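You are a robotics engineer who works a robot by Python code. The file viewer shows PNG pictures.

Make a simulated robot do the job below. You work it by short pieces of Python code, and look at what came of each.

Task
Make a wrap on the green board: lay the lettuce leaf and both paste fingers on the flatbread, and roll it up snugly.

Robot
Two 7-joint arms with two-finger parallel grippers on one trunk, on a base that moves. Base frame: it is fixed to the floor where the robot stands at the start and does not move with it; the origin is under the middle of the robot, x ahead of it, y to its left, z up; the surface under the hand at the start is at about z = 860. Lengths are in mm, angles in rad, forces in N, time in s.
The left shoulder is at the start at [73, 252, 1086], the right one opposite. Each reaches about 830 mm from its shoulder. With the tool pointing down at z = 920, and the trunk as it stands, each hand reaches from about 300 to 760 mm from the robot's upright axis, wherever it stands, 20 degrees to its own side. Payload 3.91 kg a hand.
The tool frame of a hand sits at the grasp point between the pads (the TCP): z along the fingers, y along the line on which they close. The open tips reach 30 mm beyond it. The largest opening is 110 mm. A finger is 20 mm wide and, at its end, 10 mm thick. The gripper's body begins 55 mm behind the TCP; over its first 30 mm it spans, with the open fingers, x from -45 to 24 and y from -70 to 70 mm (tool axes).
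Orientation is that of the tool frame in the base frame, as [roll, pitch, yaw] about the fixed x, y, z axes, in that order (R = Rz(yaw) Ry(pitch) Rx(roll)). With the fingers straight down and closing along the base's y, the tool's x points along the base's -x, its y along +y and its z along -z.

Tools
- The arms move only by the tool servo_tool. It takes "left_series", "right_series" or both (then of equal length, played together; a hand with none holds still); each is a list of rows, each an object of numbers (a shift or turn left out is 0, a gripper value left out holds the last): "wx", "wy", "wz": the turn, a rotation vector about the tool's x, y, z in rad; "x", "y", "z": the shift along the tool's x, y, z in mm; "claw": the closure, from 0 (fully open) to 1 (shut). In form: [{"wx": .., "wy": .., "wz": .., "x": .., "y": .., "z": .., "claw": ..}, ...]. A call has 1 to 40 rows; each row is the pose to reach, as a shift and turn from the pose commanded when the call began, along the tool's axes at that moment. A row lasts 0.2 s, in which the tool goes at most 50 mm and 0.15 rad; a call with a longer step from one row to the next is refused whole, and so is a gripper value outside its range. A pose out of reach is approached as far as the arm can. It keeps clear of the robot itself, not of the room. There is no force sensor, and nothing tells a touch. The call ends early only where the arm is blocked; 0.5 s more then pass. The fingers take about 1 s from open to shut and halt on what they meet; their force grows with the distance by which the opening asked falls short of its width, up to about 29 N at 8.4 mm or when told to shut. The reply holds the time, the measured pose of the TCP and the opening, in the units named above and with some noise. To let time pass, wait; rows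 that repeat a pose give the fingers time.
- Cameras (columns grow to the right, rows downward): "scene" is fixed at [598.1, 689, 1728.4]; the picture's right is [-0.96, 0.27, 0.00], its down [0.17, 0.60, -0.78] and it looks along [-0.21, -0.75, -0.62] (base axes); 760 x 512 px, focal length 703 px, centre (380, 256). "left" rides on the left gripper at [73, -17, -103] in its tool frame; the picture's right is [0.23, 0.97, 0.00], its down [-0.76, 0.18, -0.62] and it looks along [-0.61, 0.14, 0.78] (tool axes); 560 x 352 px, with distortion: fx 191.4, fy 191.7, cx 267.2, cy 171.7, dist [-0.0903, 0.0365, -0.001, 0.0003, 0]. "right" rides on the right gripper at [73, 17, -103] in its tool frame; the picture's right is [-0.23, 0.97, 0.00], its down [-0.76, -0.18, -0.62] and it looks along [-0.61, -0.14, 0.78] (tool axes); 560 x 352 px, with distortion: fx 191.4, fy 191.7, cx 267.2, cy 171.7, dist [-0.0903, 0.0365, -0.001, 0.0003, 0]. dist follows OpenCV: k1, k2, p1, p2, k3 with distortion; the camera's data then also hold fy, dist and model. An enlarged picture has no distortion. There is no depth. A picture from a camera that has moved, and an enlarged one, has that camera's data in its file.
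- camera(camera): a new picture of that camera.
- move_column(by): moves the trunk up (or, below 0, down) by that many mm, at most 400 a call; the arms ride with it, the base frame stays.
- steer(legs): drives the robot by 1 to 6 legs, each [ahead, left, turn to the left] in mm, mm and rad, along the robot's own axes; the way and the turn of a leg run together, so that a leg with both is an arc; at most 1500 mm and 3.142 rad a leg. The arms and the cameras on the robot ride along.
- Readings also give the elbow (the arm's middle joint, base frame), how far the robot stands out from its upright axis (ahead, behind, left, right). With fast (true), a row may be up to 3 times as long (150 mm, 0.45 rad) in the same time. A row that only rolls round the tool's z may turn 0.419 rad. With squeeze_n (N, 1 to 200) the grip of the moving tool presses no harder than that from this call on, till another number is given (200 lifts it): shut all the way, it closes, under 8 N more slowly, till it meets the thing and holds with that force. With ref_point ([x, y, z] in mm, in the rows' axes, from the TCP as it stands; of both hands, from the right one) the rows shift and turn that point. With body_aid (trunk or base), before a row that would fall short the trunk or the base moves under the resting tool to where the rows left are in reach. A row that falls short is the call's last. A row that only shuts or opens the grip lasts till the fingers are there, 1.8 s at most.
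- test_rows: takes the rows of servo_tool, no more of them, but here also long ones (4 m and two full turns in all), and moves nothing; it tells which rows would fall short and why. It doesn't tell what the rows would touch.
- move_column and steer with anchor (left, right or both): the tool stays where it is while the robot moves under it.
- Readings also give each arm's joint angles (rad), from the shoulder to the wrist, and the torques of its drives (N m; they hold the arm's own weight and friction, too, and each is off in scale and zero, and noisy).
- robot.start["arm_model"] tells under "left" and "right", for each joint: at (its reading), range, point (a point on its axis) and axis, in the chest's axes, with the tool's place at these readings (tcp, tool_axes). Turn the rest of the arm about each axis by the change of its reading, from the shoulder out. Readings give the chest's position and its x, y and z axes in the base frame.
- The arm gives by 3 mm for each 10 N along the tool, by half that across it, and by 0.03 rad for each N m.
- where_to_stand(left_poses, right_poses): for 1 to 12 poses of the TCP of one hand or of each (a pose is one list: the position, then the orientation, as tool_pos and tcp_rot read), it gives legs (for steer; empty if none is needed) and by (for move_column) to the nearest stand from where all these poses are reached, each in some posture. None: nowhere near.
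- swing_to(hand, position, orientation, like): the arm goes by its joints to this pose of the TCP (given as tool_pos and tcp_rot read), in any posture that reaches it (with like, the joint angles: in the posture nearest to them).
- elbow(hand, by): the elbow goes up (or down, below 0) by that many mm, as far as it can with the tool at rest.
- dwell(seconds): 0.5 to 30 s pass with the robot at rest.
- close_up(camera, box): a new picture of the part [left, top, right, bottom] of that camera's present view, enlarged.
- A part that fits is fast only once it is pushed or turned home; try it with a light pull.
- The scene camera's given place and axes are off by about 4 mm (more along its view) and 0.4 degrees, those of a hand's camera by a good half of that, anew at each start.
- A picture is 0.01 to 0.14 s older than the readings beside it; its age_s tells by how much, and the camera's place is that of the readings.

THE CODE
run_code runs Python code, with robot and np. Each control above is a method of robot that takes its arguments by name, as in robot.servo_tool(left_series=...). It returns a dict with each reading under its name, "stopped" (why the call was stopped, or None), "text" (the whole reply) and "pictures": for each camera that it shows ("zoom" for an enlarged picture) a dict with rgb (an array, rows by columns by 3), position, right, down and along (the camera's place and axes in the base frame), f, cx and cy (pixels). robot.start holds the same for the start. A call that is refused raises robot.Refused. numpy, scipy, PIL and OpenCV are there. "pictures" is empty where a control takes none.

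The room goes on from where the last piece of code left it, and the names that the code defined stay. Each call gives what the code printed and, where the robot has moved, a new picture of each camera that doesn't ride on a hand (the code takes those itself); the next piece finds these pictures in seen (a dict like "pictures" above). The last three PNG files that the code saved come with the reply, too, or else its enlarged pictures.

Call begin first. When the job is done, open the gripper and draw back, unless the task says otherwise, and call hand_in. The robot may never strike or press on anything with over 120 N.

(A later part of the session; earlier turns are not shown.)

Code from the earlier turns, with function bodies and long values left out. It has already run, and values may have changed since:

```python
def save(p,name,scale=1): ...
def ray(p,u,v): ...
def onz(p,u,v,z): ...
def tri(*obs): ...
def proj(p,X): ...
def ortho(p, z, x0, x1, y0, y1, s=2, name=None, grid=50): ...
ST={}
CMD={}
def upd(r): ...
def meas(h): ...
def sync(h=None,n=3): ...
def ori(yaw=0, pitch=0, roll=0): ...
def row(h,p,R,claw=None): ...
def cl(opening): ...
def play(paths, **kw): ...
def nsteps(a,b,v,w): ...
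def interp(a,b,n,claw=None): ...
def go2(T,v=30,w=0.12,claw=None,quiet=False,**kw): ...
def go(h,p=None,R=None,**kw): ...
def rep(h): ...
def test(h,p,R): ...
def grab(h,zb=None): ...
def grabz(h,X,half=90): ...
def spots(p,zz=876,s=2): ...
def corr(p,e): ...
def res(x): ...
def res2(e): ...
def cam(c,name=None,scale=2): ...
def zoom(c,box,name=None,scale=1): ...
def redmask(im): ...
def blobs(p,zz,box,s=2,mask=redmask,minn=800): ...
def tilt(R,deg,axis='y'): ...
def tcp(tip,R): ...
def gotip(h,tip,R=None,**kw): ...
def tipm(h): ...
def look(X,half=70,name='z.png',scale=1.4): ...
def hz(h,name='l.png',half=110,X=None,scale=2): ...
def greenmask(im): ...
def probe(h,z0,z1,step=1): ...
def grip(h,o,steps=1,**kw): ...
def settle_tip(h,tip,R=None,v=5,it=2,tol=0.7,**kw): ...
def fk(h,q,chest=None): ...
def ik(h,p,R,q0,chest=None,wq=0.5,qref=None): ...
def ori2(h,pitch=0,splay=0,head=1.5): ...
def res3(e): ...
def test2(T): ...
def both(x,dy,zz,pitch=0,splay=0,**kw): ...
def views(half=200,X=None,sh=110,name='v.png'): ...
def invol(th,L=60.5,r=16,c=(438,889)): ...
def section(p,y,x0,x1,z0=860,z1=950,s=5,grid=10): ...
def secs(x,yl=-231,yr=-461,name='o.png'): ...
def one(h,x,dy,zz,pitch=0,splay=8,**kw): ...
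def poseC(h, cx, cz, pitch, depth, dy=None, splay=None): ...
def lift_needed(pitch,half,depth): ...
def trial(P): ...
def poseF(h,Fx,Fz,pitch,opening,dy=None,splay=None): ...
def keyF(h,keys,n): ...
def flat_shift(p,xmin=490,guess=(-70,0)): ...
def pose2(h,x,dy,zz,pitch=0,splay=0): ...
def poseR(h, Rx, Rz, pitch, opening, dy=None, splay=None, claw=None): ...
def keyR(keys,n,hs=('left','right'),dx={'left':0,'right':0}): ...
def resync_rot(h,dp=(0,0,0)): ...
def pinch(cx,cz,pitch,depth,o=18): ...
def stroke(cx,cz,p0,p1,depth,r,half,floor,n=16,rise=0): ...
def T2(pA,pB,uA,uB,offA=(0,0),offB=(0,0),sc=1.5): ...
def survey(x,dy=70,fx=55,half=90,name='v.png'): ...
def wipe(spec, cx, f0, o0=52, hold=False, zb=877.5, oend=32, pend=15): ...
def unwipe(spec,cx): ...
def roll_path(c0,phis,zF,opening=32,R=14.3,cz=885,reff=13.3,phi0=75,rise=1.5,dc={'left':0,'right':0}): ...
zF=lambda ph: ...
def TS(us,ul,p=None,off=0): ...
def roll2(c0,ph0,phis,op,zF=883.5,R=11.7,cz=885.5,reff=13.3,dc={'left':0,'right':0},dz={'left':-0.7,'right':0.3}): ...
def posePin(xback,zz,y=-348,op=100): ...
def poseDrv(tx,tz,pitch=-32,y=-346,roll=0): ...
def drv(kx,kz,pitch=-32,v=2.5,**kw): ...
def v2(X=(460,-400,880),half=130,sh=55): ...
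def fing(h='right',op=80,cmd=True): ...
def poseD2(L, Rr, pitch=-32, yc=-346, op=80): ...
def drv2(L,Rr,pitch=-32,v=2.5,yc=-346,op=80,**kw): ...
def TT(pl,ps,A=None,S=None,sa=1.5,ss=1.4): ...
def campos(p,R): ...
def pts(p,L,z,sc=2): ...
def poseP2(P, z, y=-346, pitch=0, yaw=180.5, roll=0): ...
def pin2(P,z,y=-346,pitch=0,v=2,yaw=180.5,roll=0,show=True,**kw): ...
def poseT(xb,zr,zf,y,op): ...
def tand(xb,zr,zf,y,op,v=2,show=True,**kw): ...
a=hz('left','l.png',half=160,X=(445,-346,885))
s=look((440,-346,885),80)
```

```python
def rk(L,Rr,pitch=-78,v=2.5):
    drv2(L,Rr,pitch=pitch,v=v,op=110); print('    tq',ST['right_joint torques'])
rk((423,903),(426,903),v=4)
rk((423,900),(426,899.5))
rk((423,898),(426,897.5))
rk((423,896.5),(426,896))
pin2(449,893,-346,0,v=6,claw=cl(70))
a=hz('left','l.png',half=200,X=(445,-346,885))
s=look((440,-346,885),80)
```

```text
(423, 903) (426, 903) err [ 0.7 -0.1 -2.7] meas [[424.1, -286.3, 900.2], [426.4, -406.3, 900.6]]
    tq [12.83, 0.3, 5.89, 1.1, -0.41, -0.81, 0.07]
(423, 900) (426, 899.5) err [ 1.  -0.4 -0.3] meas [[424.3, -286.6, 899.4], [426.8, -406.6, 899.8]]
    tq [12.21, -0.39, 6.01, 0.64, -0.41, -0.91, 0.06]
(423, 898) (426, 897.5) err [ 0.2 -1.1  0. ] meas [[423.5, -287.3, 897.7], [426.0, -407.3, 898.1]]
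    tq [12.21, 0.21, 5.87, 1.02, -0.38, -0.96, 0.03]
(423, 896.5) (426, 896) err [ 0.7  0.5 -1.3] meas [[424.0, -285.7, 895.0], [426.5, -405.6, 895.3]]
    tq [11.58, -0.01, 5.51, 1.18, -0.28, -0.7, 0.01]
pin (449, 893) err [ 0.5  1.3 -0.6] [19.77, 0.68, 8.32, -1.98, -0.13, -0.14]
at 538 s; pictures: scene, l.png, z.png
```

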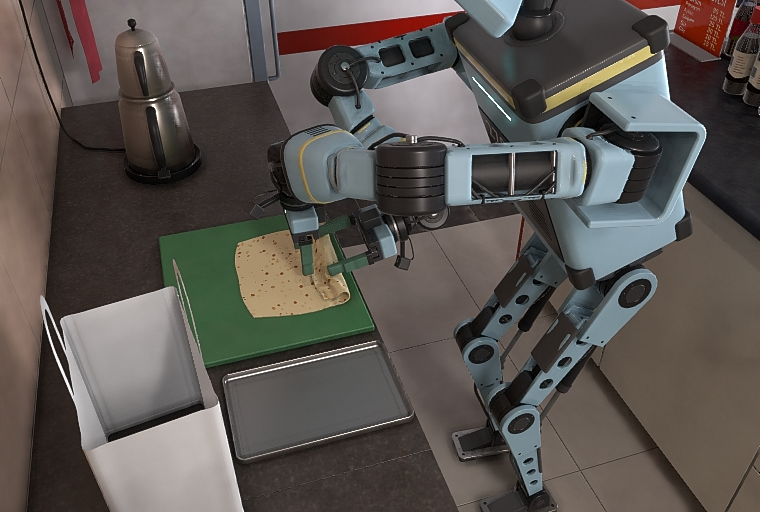

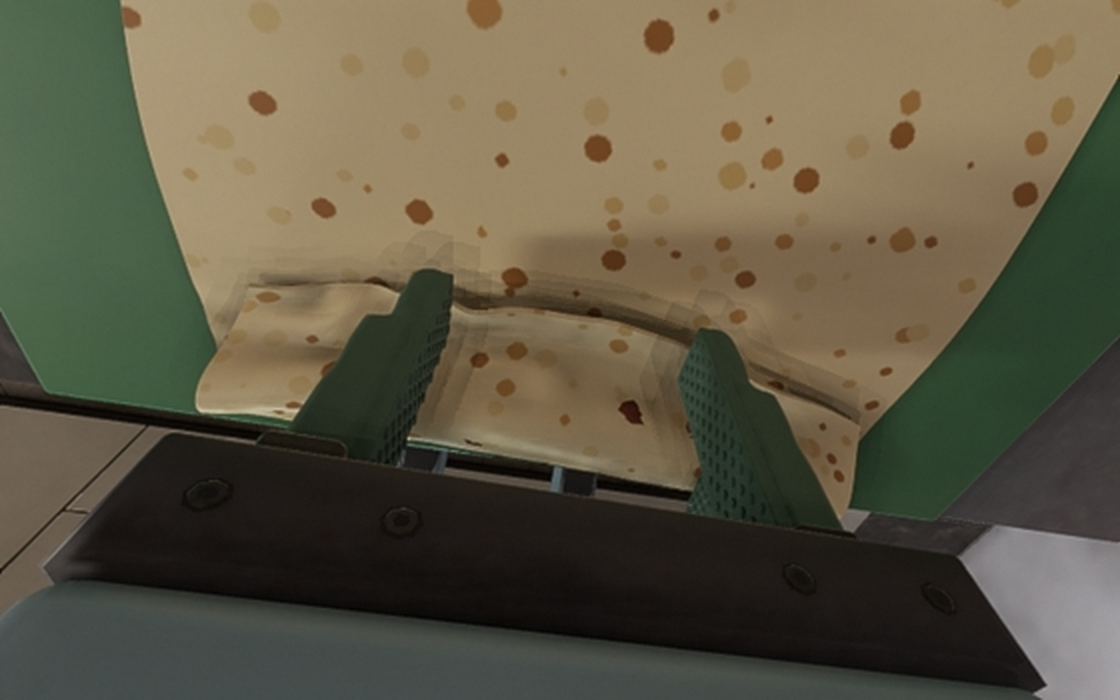

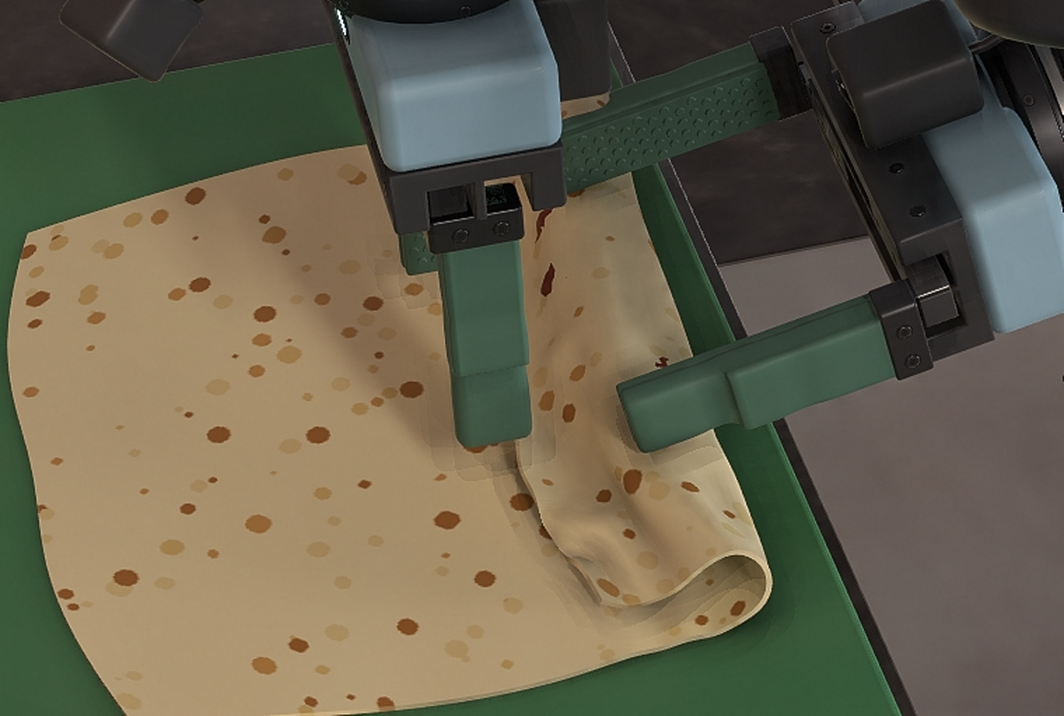

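```python
rk((423,895),(426,894.7))
rk((423,893.8),(426,893.5))
pin2(446,884,-346,-3,v=3)
pin2(446,875.5,-346,-3,v=1.5)
a=hz('left','l.png',half=170,X=(445,-346,885))
s=look((440,-346,885),80)
```

```text
(423, 895) (426, 894.7) err [-0.1 -0.7 -0.1] meas [[423.1, -286.8, 895.0], [425.9, -406.7, 894.9]]
    tq [10.75, -0.51, 4.86, 1.12, -0.01, -0.05, 0.07]
(423, 893.8) (426, 893.5) err [-0.5 -0.8  0.8] meas [[422.7, -286.8, 894.8], [425.6, -406.8, 894.7]]
    tq [9.61, -0.62, 4.16, 1.42, 0.32, 0.49, 0.1]
pin (446, 884) err [1.  0.6 0.6] [19.28, 0.38, 8.23, -1.23, -0.2, 0.07]
pin (446, 875.5) err [-0.2  1.2  1.4] [18.91, -0.4, 8.53, -1.49, -0.18, -0.07]
at 542 s; pictures: scene, l.png, z.png
```

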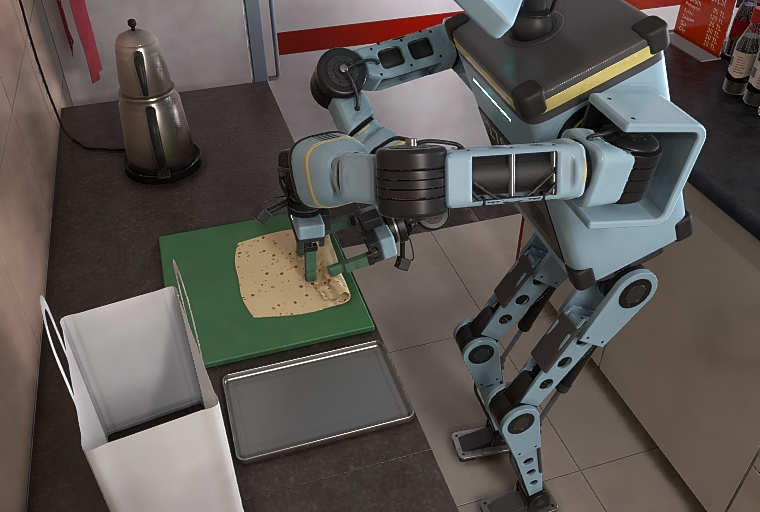

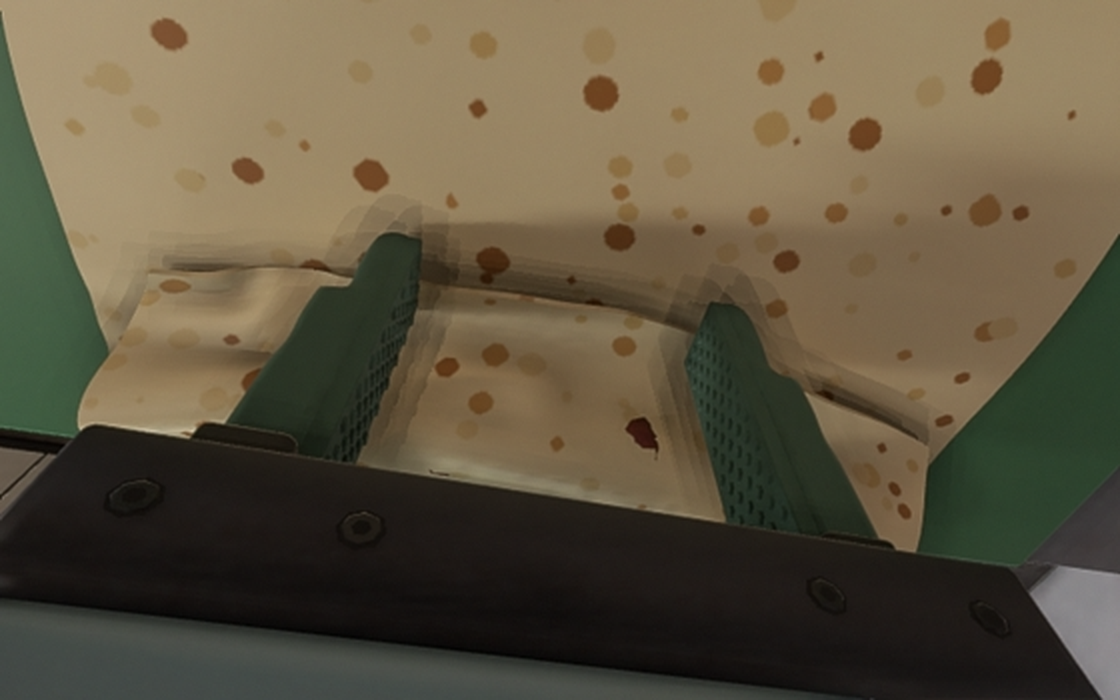

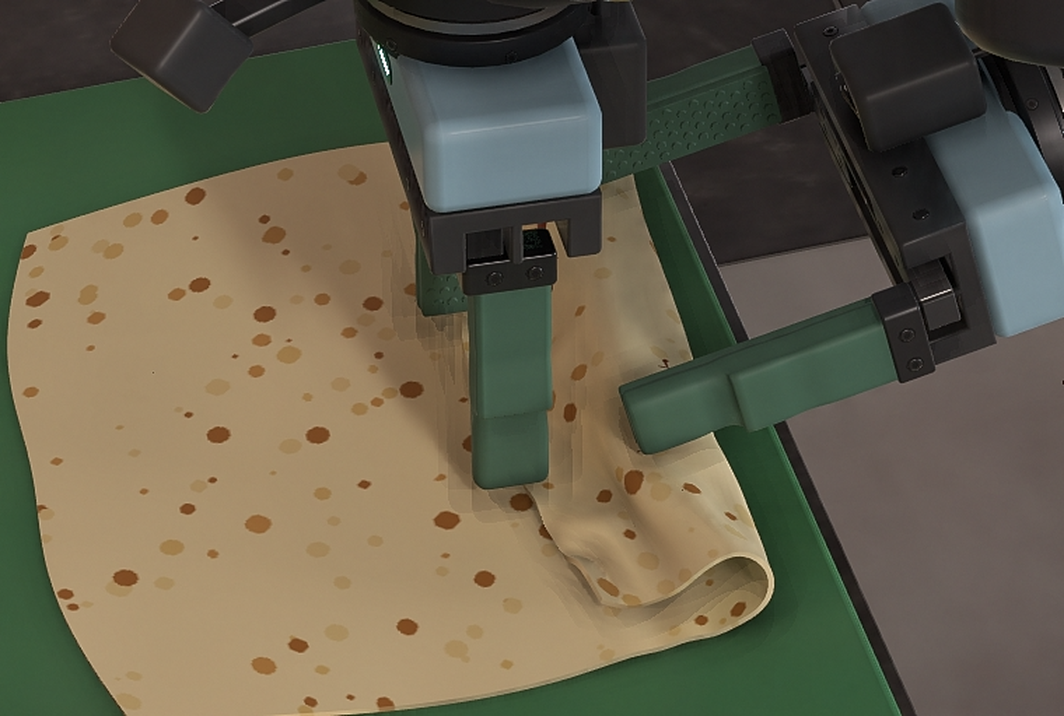

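```python
pin2(446,874.9,-346,-3,v=1.5)
pin2(441,875.1,-346,-3,v=1.5)
a0=hz('left','l0.png',half=170,X=(445,-346,885))
rk((429,893.3),(431,893.1))
rk((436,892.7),(437,892.6))
a=hz('left','l.png',half=170,X=(445,-346,885))
s=look((440,-346,885),80)
```

```text
pin (446, 874.9) err [0.2 1.  1.6] [18.27, -0.66, 8.23, -2.04, -0.11, -0.13]
pin (441, 875.1) err [ 0.8 -0.3  1.7] [17.98, -0.18, 7.83, -0.62, 0.1, -0.09]
(429, 893.3) (431, 893.1) err [-1.  -0.3  0.8] meas [[428.2, -286.4, 894.2], [430.0, -406.4, 894.2]]
    tq [9.96, 0.54, 4.57, 0.59, 0.28, 0.53, 0.0]
(436, 892.7) (437, 892.6) err [-2.8 -0.6  1.3] meas [[433.4, -286.5, 894.5], [434.3, -406.5, 894.1]]
    tq [10.42, 0.81, 4.02, 0.12, 0.47, 0.82, -0.01]
at 545 s; pictures: scene, l0.png, l.png, z.png
```

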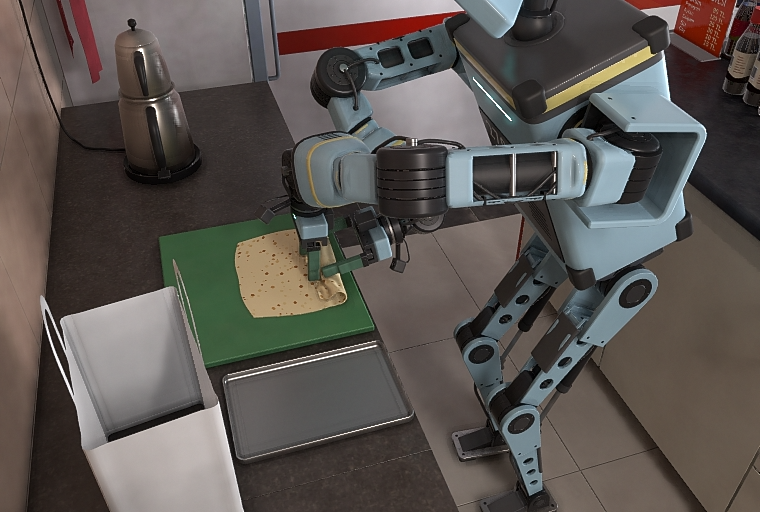

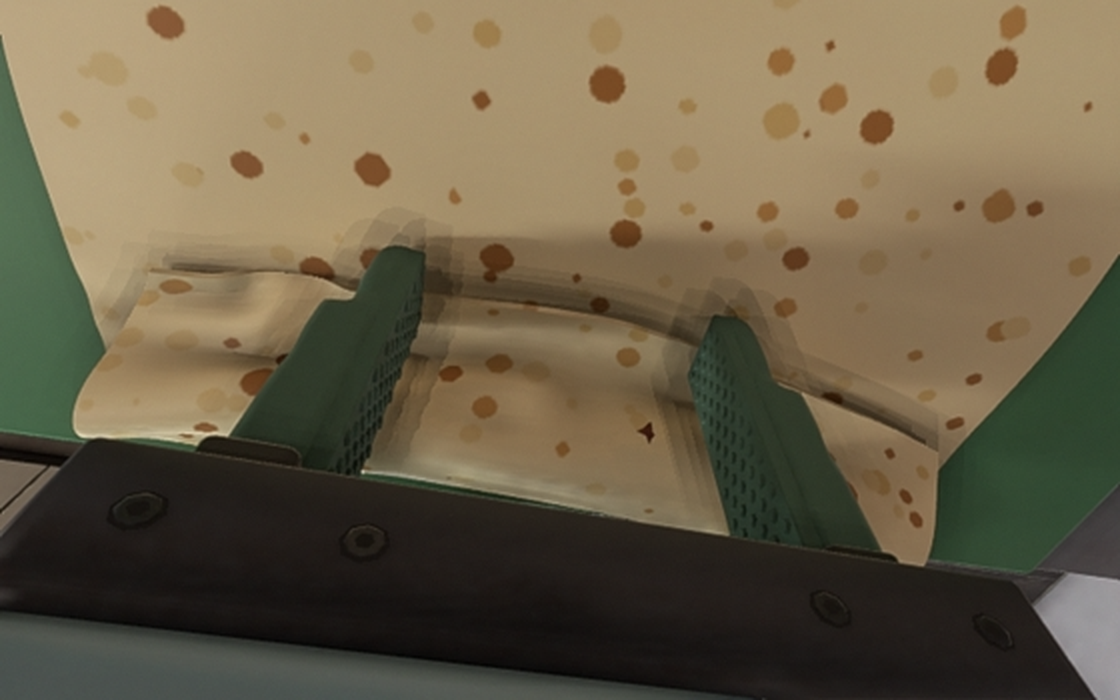

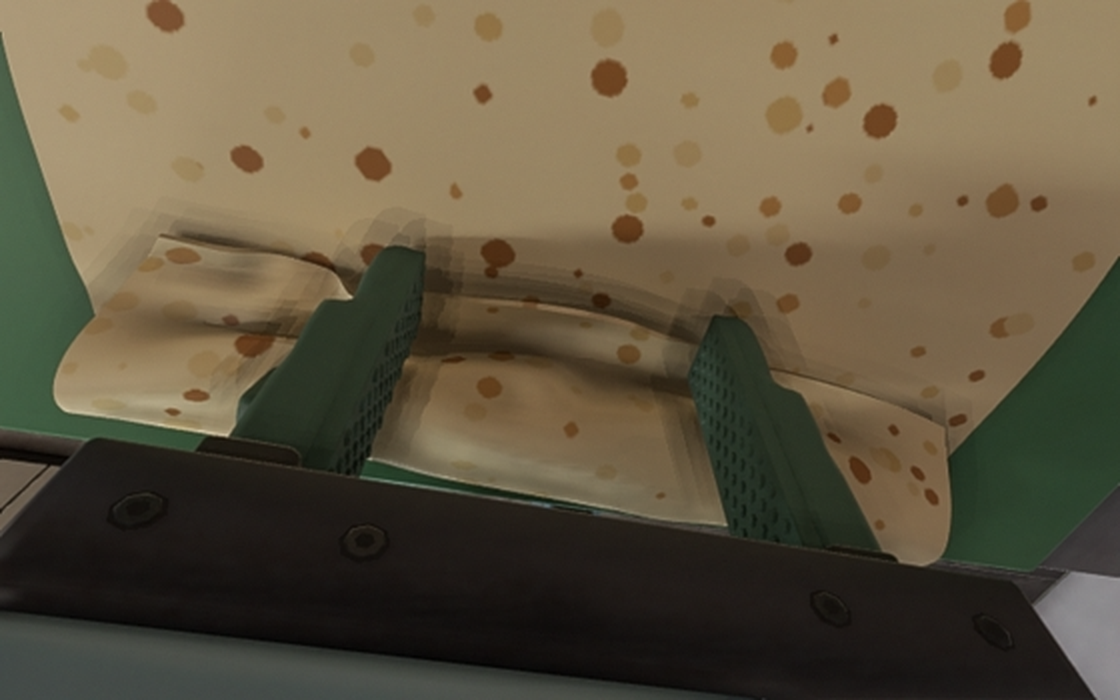

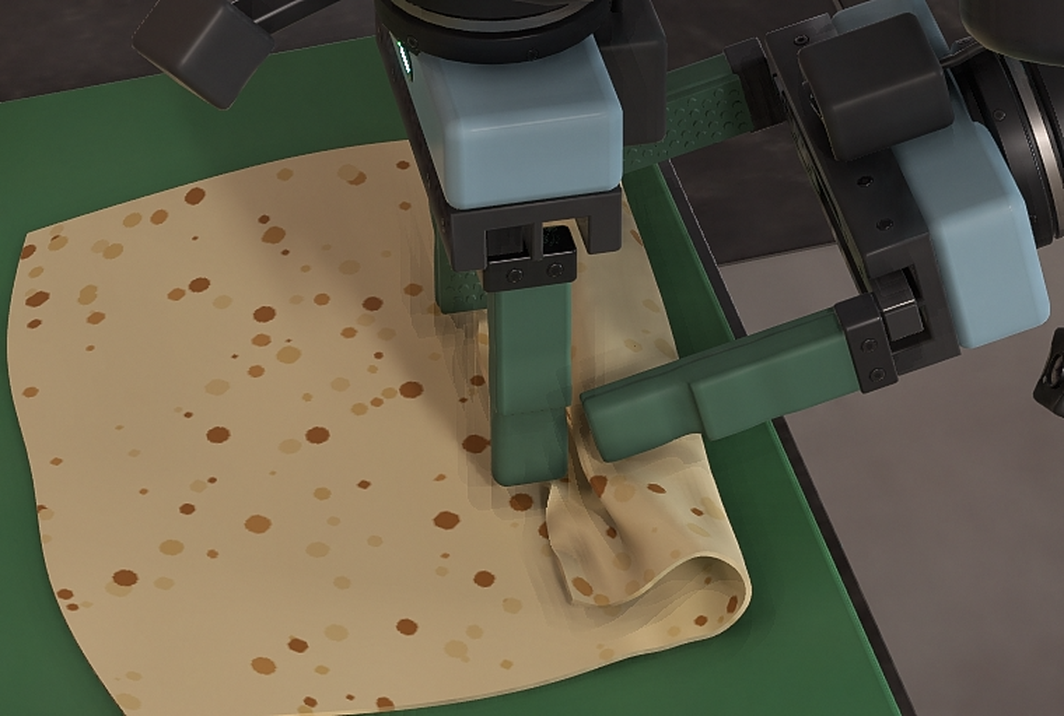

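```python
rk((442,892.4),(442,892.3))
rk((447,892.1),(446,892.0))
print((meas('left')[0]-CMD['left'][0]).round(1),ST['left_joint torques'])
a=hz('left','l.png',half=170,X=(445,-346,885))
s=look((440,-346,885),80)
```

```text
(442, 892.4) (442, 892.3) err [-1.7  0.2  2.2] meas [[440.7, -285.9, 895.2], [440.2, -405.8, 894.7]]
    tq [9.24, 0.51, 3.36, 0.3, 0.8, 1.46, -0.08]
(447, 892.1) (446, 892.0) err [-0.9  0.3  2.6] meas [[446.3, -285.7, 895.4], [445.2, -405.7, 894.7]]
    tq [8.73, 0.2, 3.39, 1.11, 0.68, 1.64, -0.05]
[0.7 1.  1.8] [17.45, 0.38, 7.92, -0.25, 0.38, -0.19, 0.12]
at 547 s; pictures: scene, l.png, z.png
```

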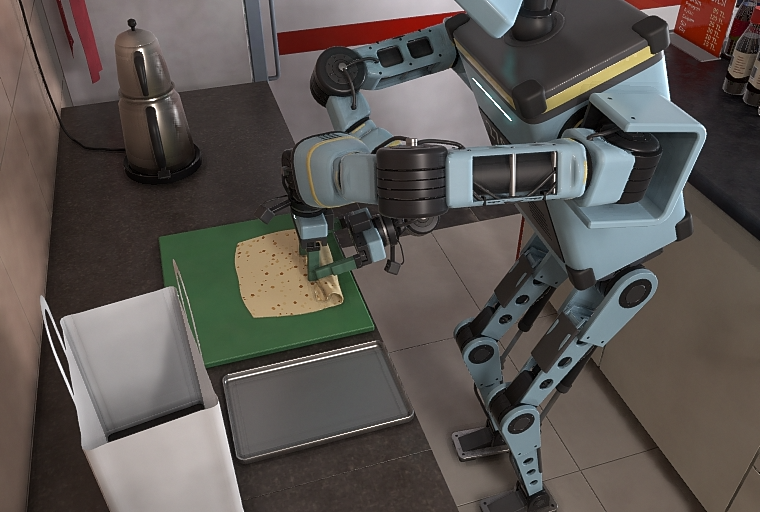

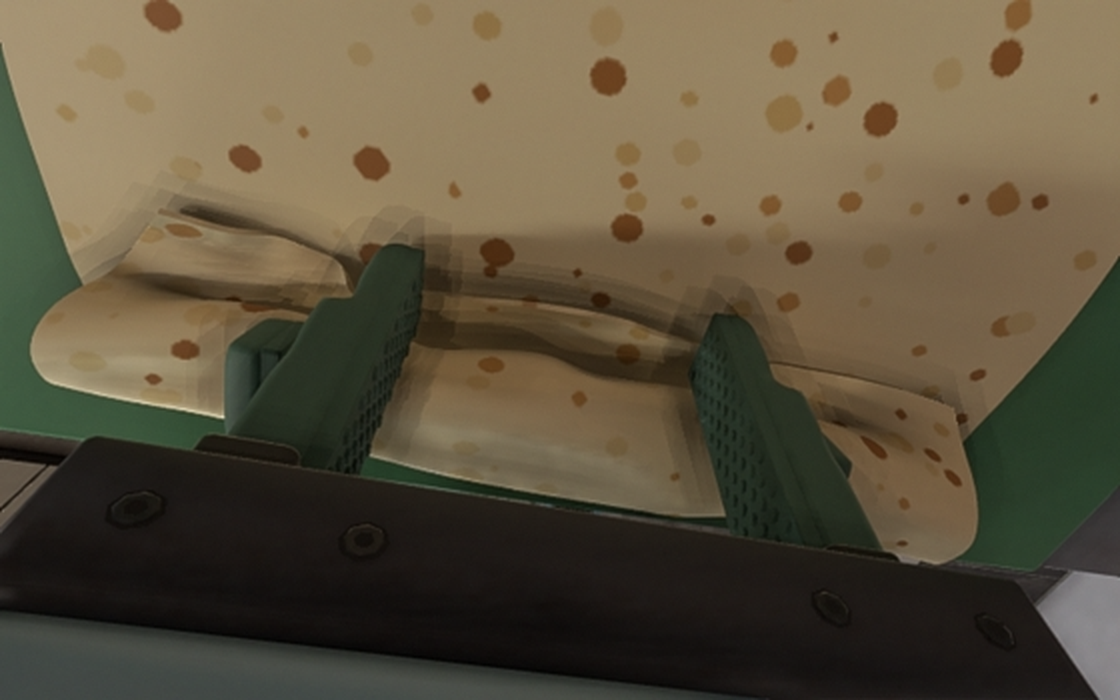

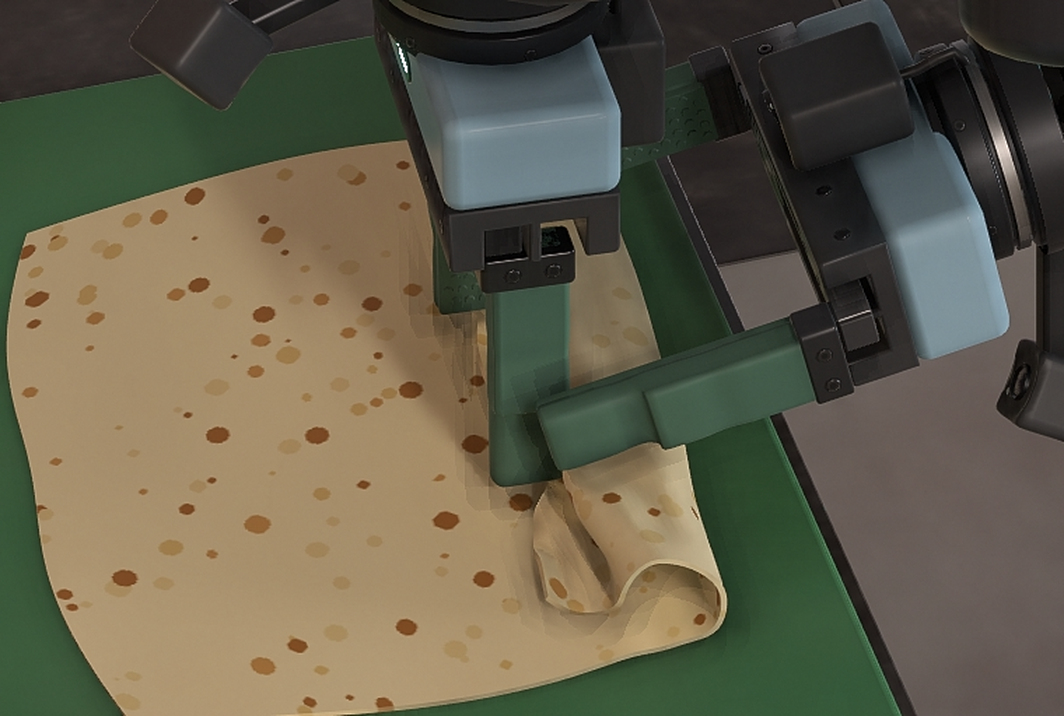

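```python
rk((451,892.3),(450,892.0))
print((meas('left')[0]-CMD['left'][0]).round(1),ST['left_joint torques'])
a0=hz('left','l0.png',half=170,X=(445,-346,885))
pin2(443,879,-346,-3,v=1.5)
pin2(450,881,-346,-3,v=2)
a=hz('left','l.png',half=170,X=(445,-346,885))
s=look((440,-346,885),80)
```

```text
(451, 892.3) (450, 892.0) err [-1.6 -0.3  2.8] meas [[449.5, -286.3, 895.4], [448.6, -406.3, 895.1]]
    tq [9.96, 0.29, 3.66, 0.09, 0.54, 1.17, 0.02]
[1.4 0.8 0.1] [17.04, -0.73, 8.17, -0.51, 0.5, -0.29, 0.13]
pin (443, 879) err [-0.1  0.9  0.4] [19.16, 0.11, 8.54, -1.38, 0.19, -0.45]
pin (450, 881) err [ 0.8  1.3 -0.2] [19.04, -0.17, 8.85, -2.01, -0.06, -0.16]
at 550 s; pictures: scene, l0.png, l.png, z.png
```

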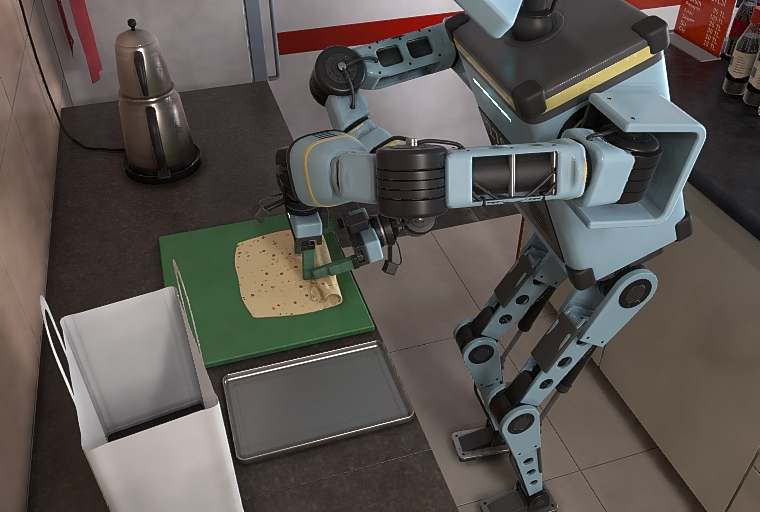

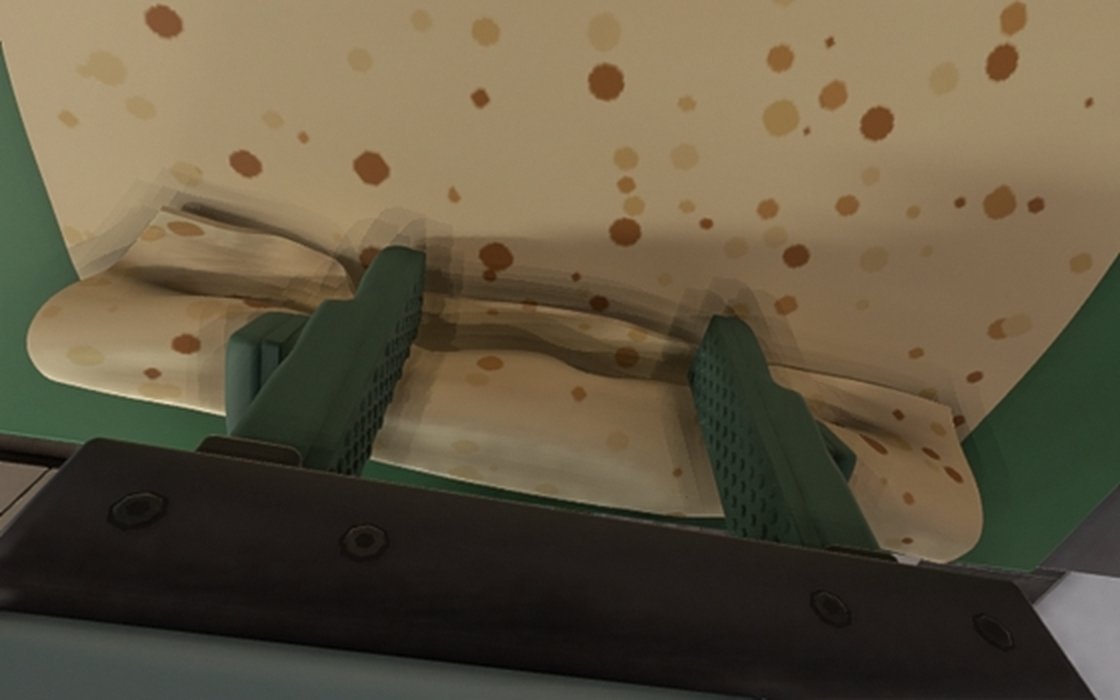

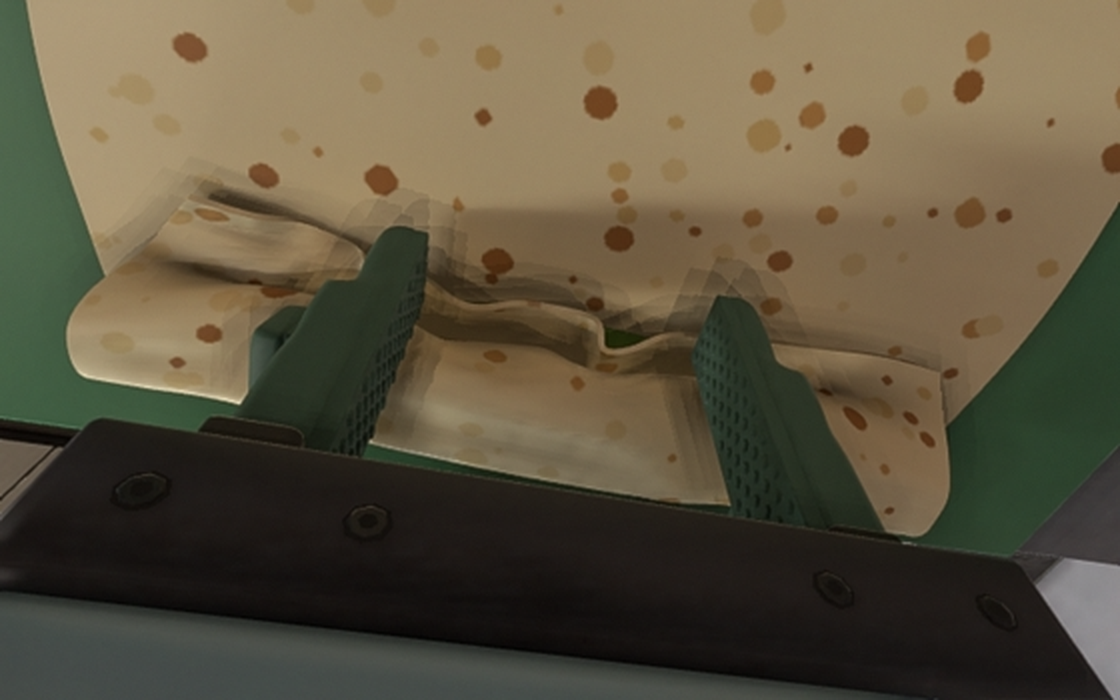

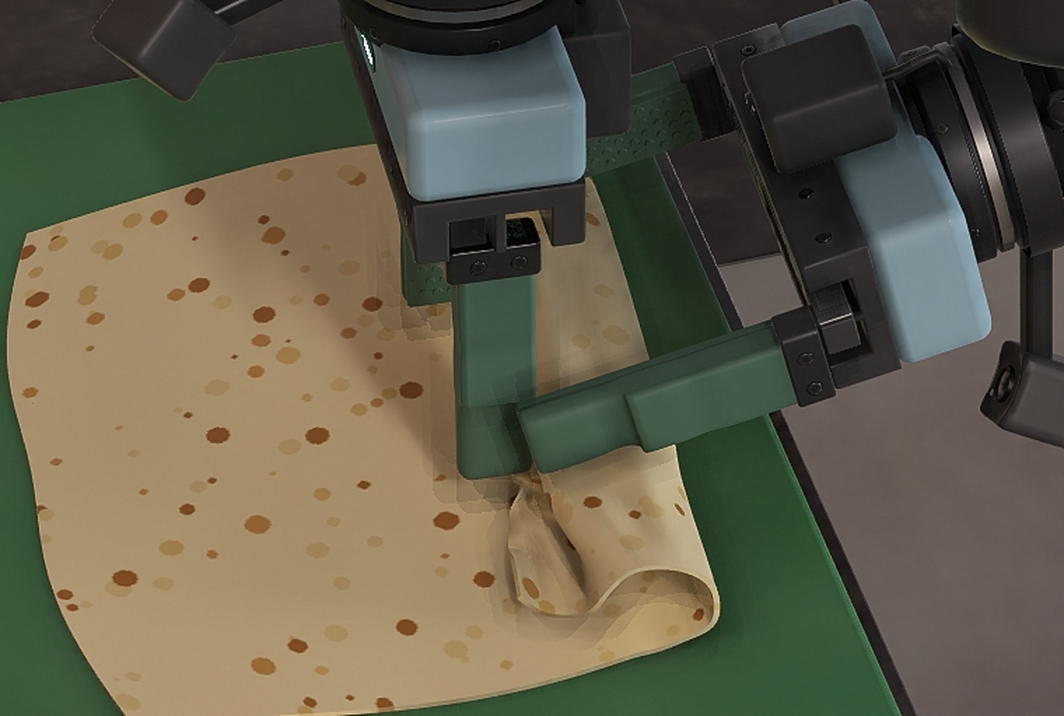

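```python
pin2(480,905,-346,0,v=6,claw=cl(110),show=False)
print(np.round(fing(op=110,cmd=False),1),ST['right_joint torques'])
a=hz('left','l.png',half=130,X=(450,-346,885))
s=look((440,-346,885),80)
```

```text
[[ 451.9 -285.2  891. ]
 [ 451.3 -405.2  890.9]] [12.86, 0.14, 6.4, 0.74, -0.32, -0.62, 0.07]
at 552 s; pictures: scene, l.png, z.png
```

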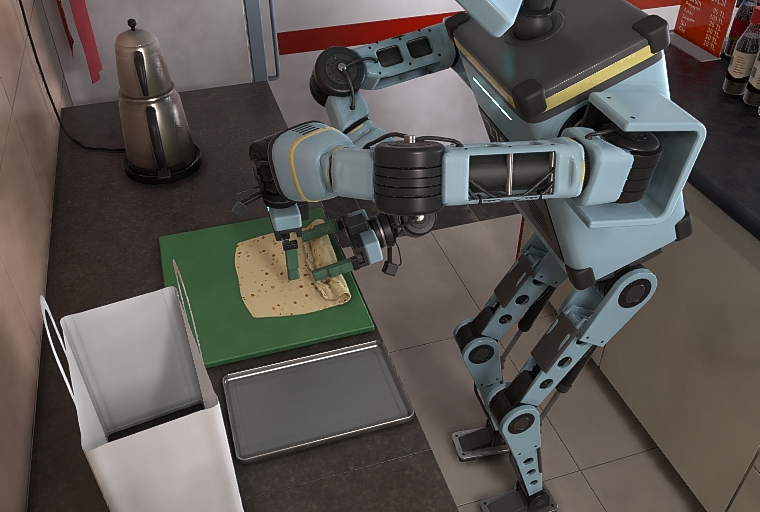

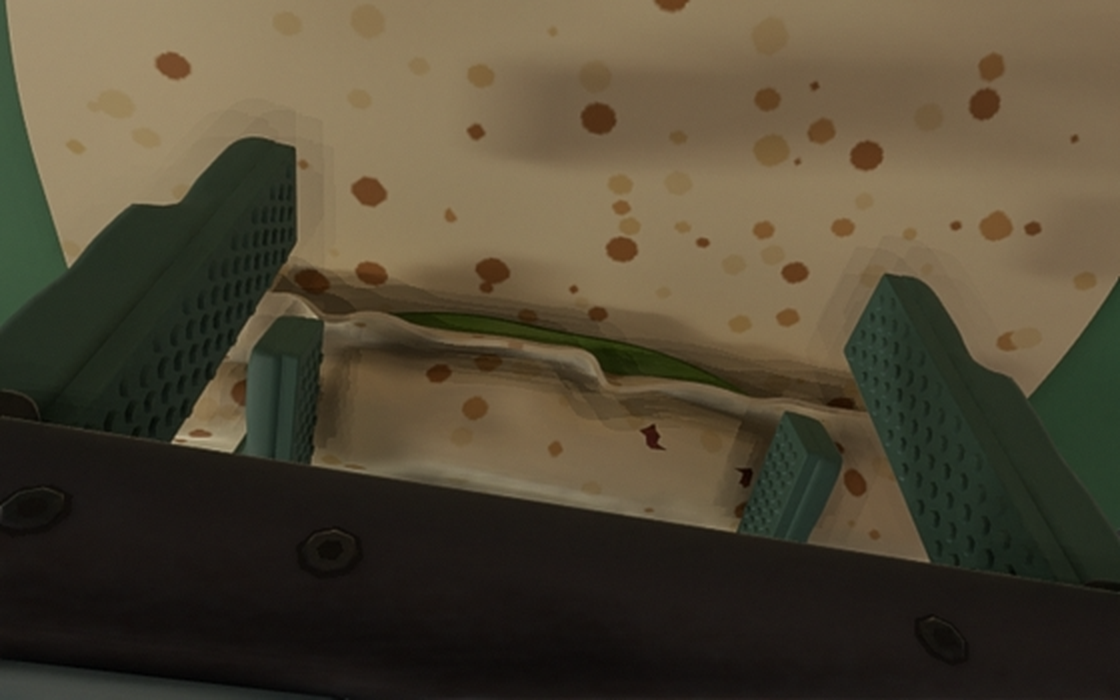

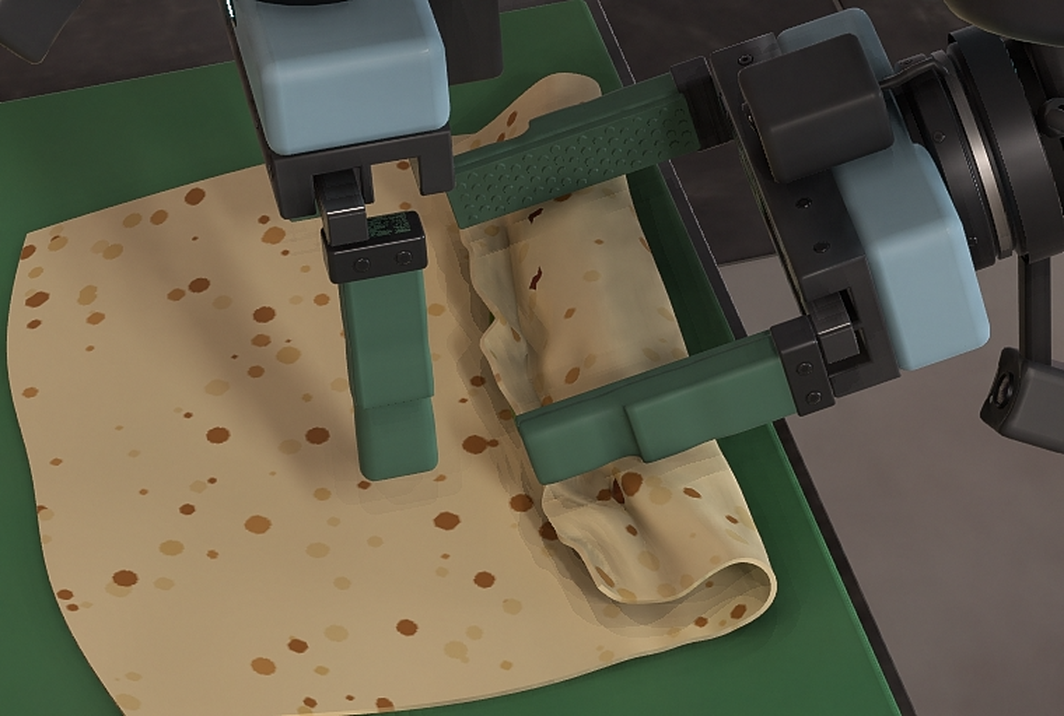

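```python
drv2((451,906),(450,906),pitch=-78,v=4,op=110)
for pt in (-84,-88,-92):
    for L in ((422,896),(485,898)):
        P_=poseD2(L,L,pt,op=110); print(pt,L,test2({'right':P_})[:150],campos(*P_).round(0))
drv2((420,910),(422,910),pitch=-78,v=8,op=110)
a=hz('left','l.png',half=130,X=(450,-346,885))
s=look((440,-346,885),80)
```

```text
(451, 906) (450, 906) err [-0.2  0.7 -1.1] meas [[450.8, -285.3, 905.1], [449.9, -405.3, 904.9]]
-84 (422, 896) every row is in reach [ 283. -329.  847.]
-84 (485, 898) every row is in reach [ 346. -329.  849.]
-88 (422, 896) every row is in reach [ 287. -329.  838.]
-88 (485, 898) every row is in reach [ 350. -329.  840.]
-92 (422, 896) every row is in reach [ 291. -329.  828.]
-92 (485, 898) every row is in reach [ 354. -329.  830.]
(420, 910) (422, 910) err [ 0.4 -0.6 -1.1] meas [[420.7, -286.7, 909.1], [422.1, -406.7, 908.8]]
at 554 s; pictures: scene, l.png, z.png
```

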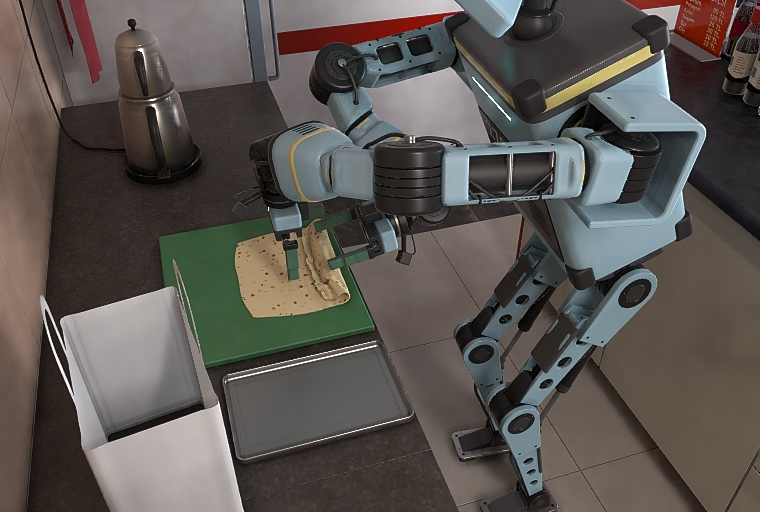

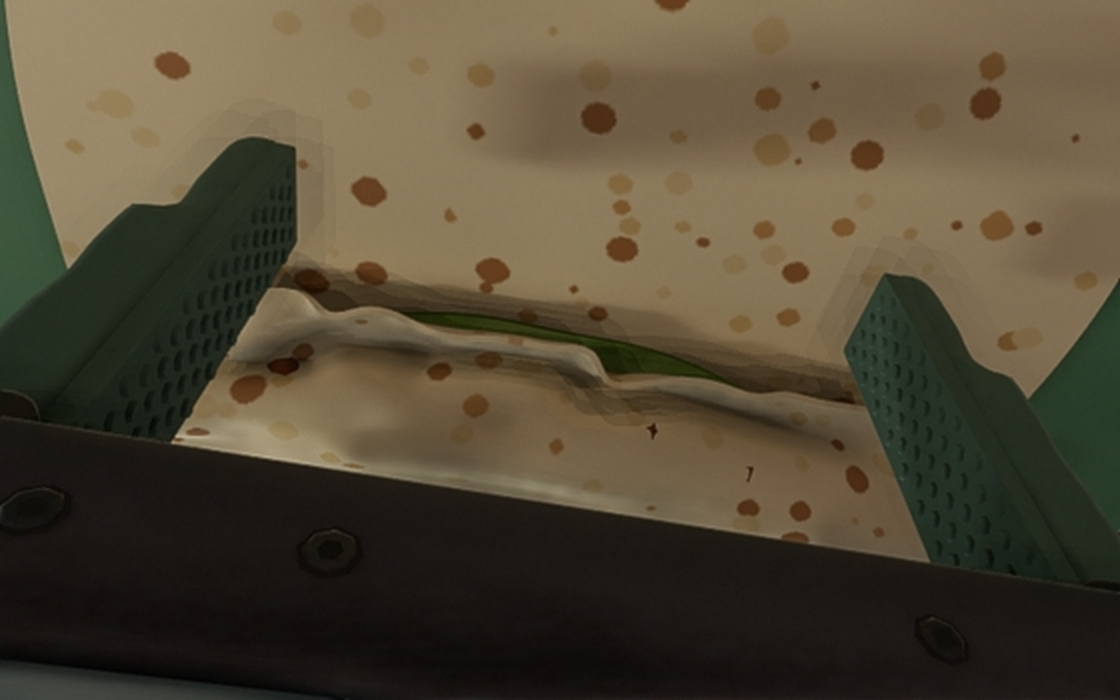

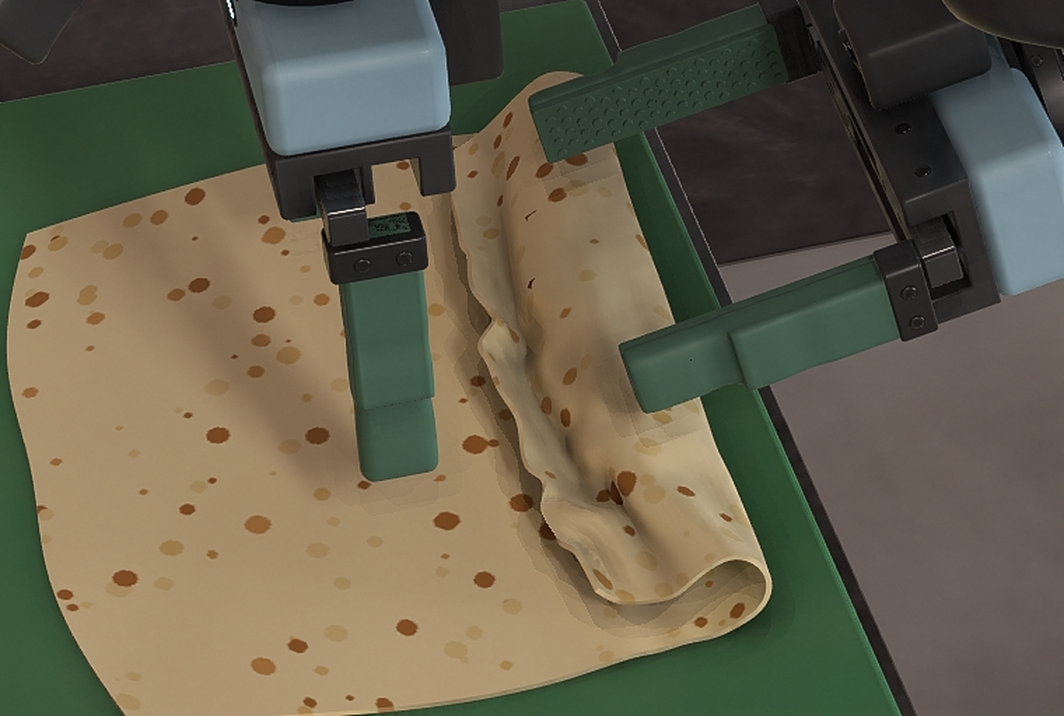

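```python
for n,pl,ps in [('kink',(612,387),(497,318)),('k2',(590,352),(479,345)),('left',(325,312),(541,492)),('e1',(361,322),(550,475)),('bumpA',(283,366),(617,492)),('bumpB',(653,430),(531,284)),('bumpB2',(750,474),(530,215)),('v',(439,371),(565,417)),('v2',(488,360),(547,405)),('R1',(748,508),(557,195)),('R',(838,444),(500,201))]:
    print(n,TT(pl,ps,sa=2))
print('lip@885',pts(a,[(280,290),(325,312),(375,307),(440,330),(520,338),(612,387),(690,378),(780,393),(860,407)],885))
print('lettuce',pts(a,[(400,313),(480,314),(560,329),(640,347),(735,385)],877.5))
print('back',[onz(s,u/1.4,v/1.4,888).round(0) for u,v in [(771,590),(725,460),(668,300),(625,175)]])
print('counter edge',[onz(s,u/1.4,v/1.4,860).round(0) for u,v in [(722,262),(800,440),(912,712)]],'board',[onz(s,u/1.4,v/1.4,872.3).round(0) for u,v in [(700,262),(790,470),(895,712)]])
```

```text
kink (array([ 448.4, -357.7,  893.8]), [0.1, 0.1])
k2 (array([ 455.3, -350.7,  890.9]), [0.1, 0.1])
left (array([ 450.5, -288.3,  886.5]), [0.4, 0.4])
e1 (array([ 446.9, -296.3,  884.4]), [0.4, 0.4])
bumpA (array([ 431.8, -279.2,  888.2]), [0.8, 0.8])
bumpB (array([ 435.7, -371.7,  892.6]), [0.3, 0.3])
bumpB2 (array([ 429.8, -399.3,  896.4]), [0.1, 0.1])
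v (array([ 438.2, -316.3,  887.2]), [0.5, 0.5])
v2 (array([ 441.2, -327.7,  883.2]), [0.5, 0.5])
R1 (array([ 421.1, -401.4,  900.3]), [0.2, 0.2])
R (array([ 434.3, -425.6,  883.6]), [0.1, 0.1])
lip@885 [[453.0, -278.0], [449.0, -288.0], [453.0, -299.0], [450.0, -315.0], [452.0, -334.0], [442.0, -360.0], [449.0, -378.0], [449.0, -402.0], [449.0, -425.0]]
lettuce [[447.0, -304.0], [451.0, -324.0], [451.0, -344.0], [450.0, -365.0], [443.0, -393.0]]
back [array([ 400., -229.,  888.]), array([ 399., -285.,  888.]), array([ 398., -359.,  888.]), array([ 397., -422.,  888.])]
counter edge [array([ 371., -407.,  860.]), array([ 370., -320.,  860.]), array([ 369., -201.,  860.])] board [array([ 381., -394.,  872.]), array([ 379., -294.,  872.]), array([ 377., -190.,  872.])]
at 554 s; pictures: none, as the robot has not moved
```

```python
drv2((422,908),(422,908),pitch=-88,v=6,op=110); print(ST['right_joint torques'])
PT=-88
rk((422,901),(422,901),PT,v=4)
rk((422,897.5),(422,897.5),PT)
rk((422,895.5),(422,895.5),PT)
rk((422,894),(422,894),PT)
pin2(445,900,-346,-3,v=6,claw=cl(70),show=False,yaw=182.5)
pin2(446,884,-346,-3,v=2,yaw=182.5)
pin2(447,875.3,-346,-3,v=1.5,yaw=182.5)
print('pins',[ (CMD['left'][0]+CMD['left'][1]@np.array([-10,sy*40,30])).round(1) for sy in (-1,1)])
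a=hz('left','l.png',half=170,X=(445,-346,885))
s=look((440,-346,885),80)
```

```text
(422, 908) (422, 908) err [-0.1 -1.2 -1.1] meas [[422.0, -287.2, 907.1], [422.0, -407.2, 907.1]]
[7.8, -3.94, 4.29, 7.63, -0.56, 0.34, 0.06]
(422, 901) (422, 901) err [ 0.6 -0.8 -1.5] meas [[422.7, -286.8, 899.6], [422.7, -406.8, 899.6]]
    tq [7.27, -3.28, 3.77, 7.92, -0.64, 0.31, 0.06]
(422, 897.5) (422, 897.5) err [ 0.3 -0.8 -0.6] meas [[422.4, -286.8, 897.1], [422.4, -406.8, 897.0]]
    tq [6.51, -2.91, 3.29, 7.0, -0.35, 0.26, 0.12]
(422, 895.5) (422, 895.5) err [-0.3 -0.5 -0.2] meas [[421.9, -286.6, 895.6], [421.8, -406.6, 895.8]]
    tq [5.27, -2.18, 2.55, 5.65, 0.36, 0.01, 0.16]
(422, 894) (422, 894) err [ 0.2 -0.2  1.1] meas [[422.5, -286.3, 895.4], [422.3, -406.3, 895.7]]
    tq [5.12, -2.63, 1.98, 4.01, 0.77, 0.13, 0.17]
pin (446, 884) err [0.6 1.5 0.3] [19.0, -0.08, 8.19, -1.41, -0.26, 0.04]
pin (447, 875.3) err [0.4 1.3 0.7] [18.2, -0.56, 7.8, -1.51, -0.09, -0.15]
pins [array([ 445.3, -306. ,  875.2]), array([ 448.7, -386. ,  875.4])]
at 566 s; pictures: scene, l.png, z.png
```

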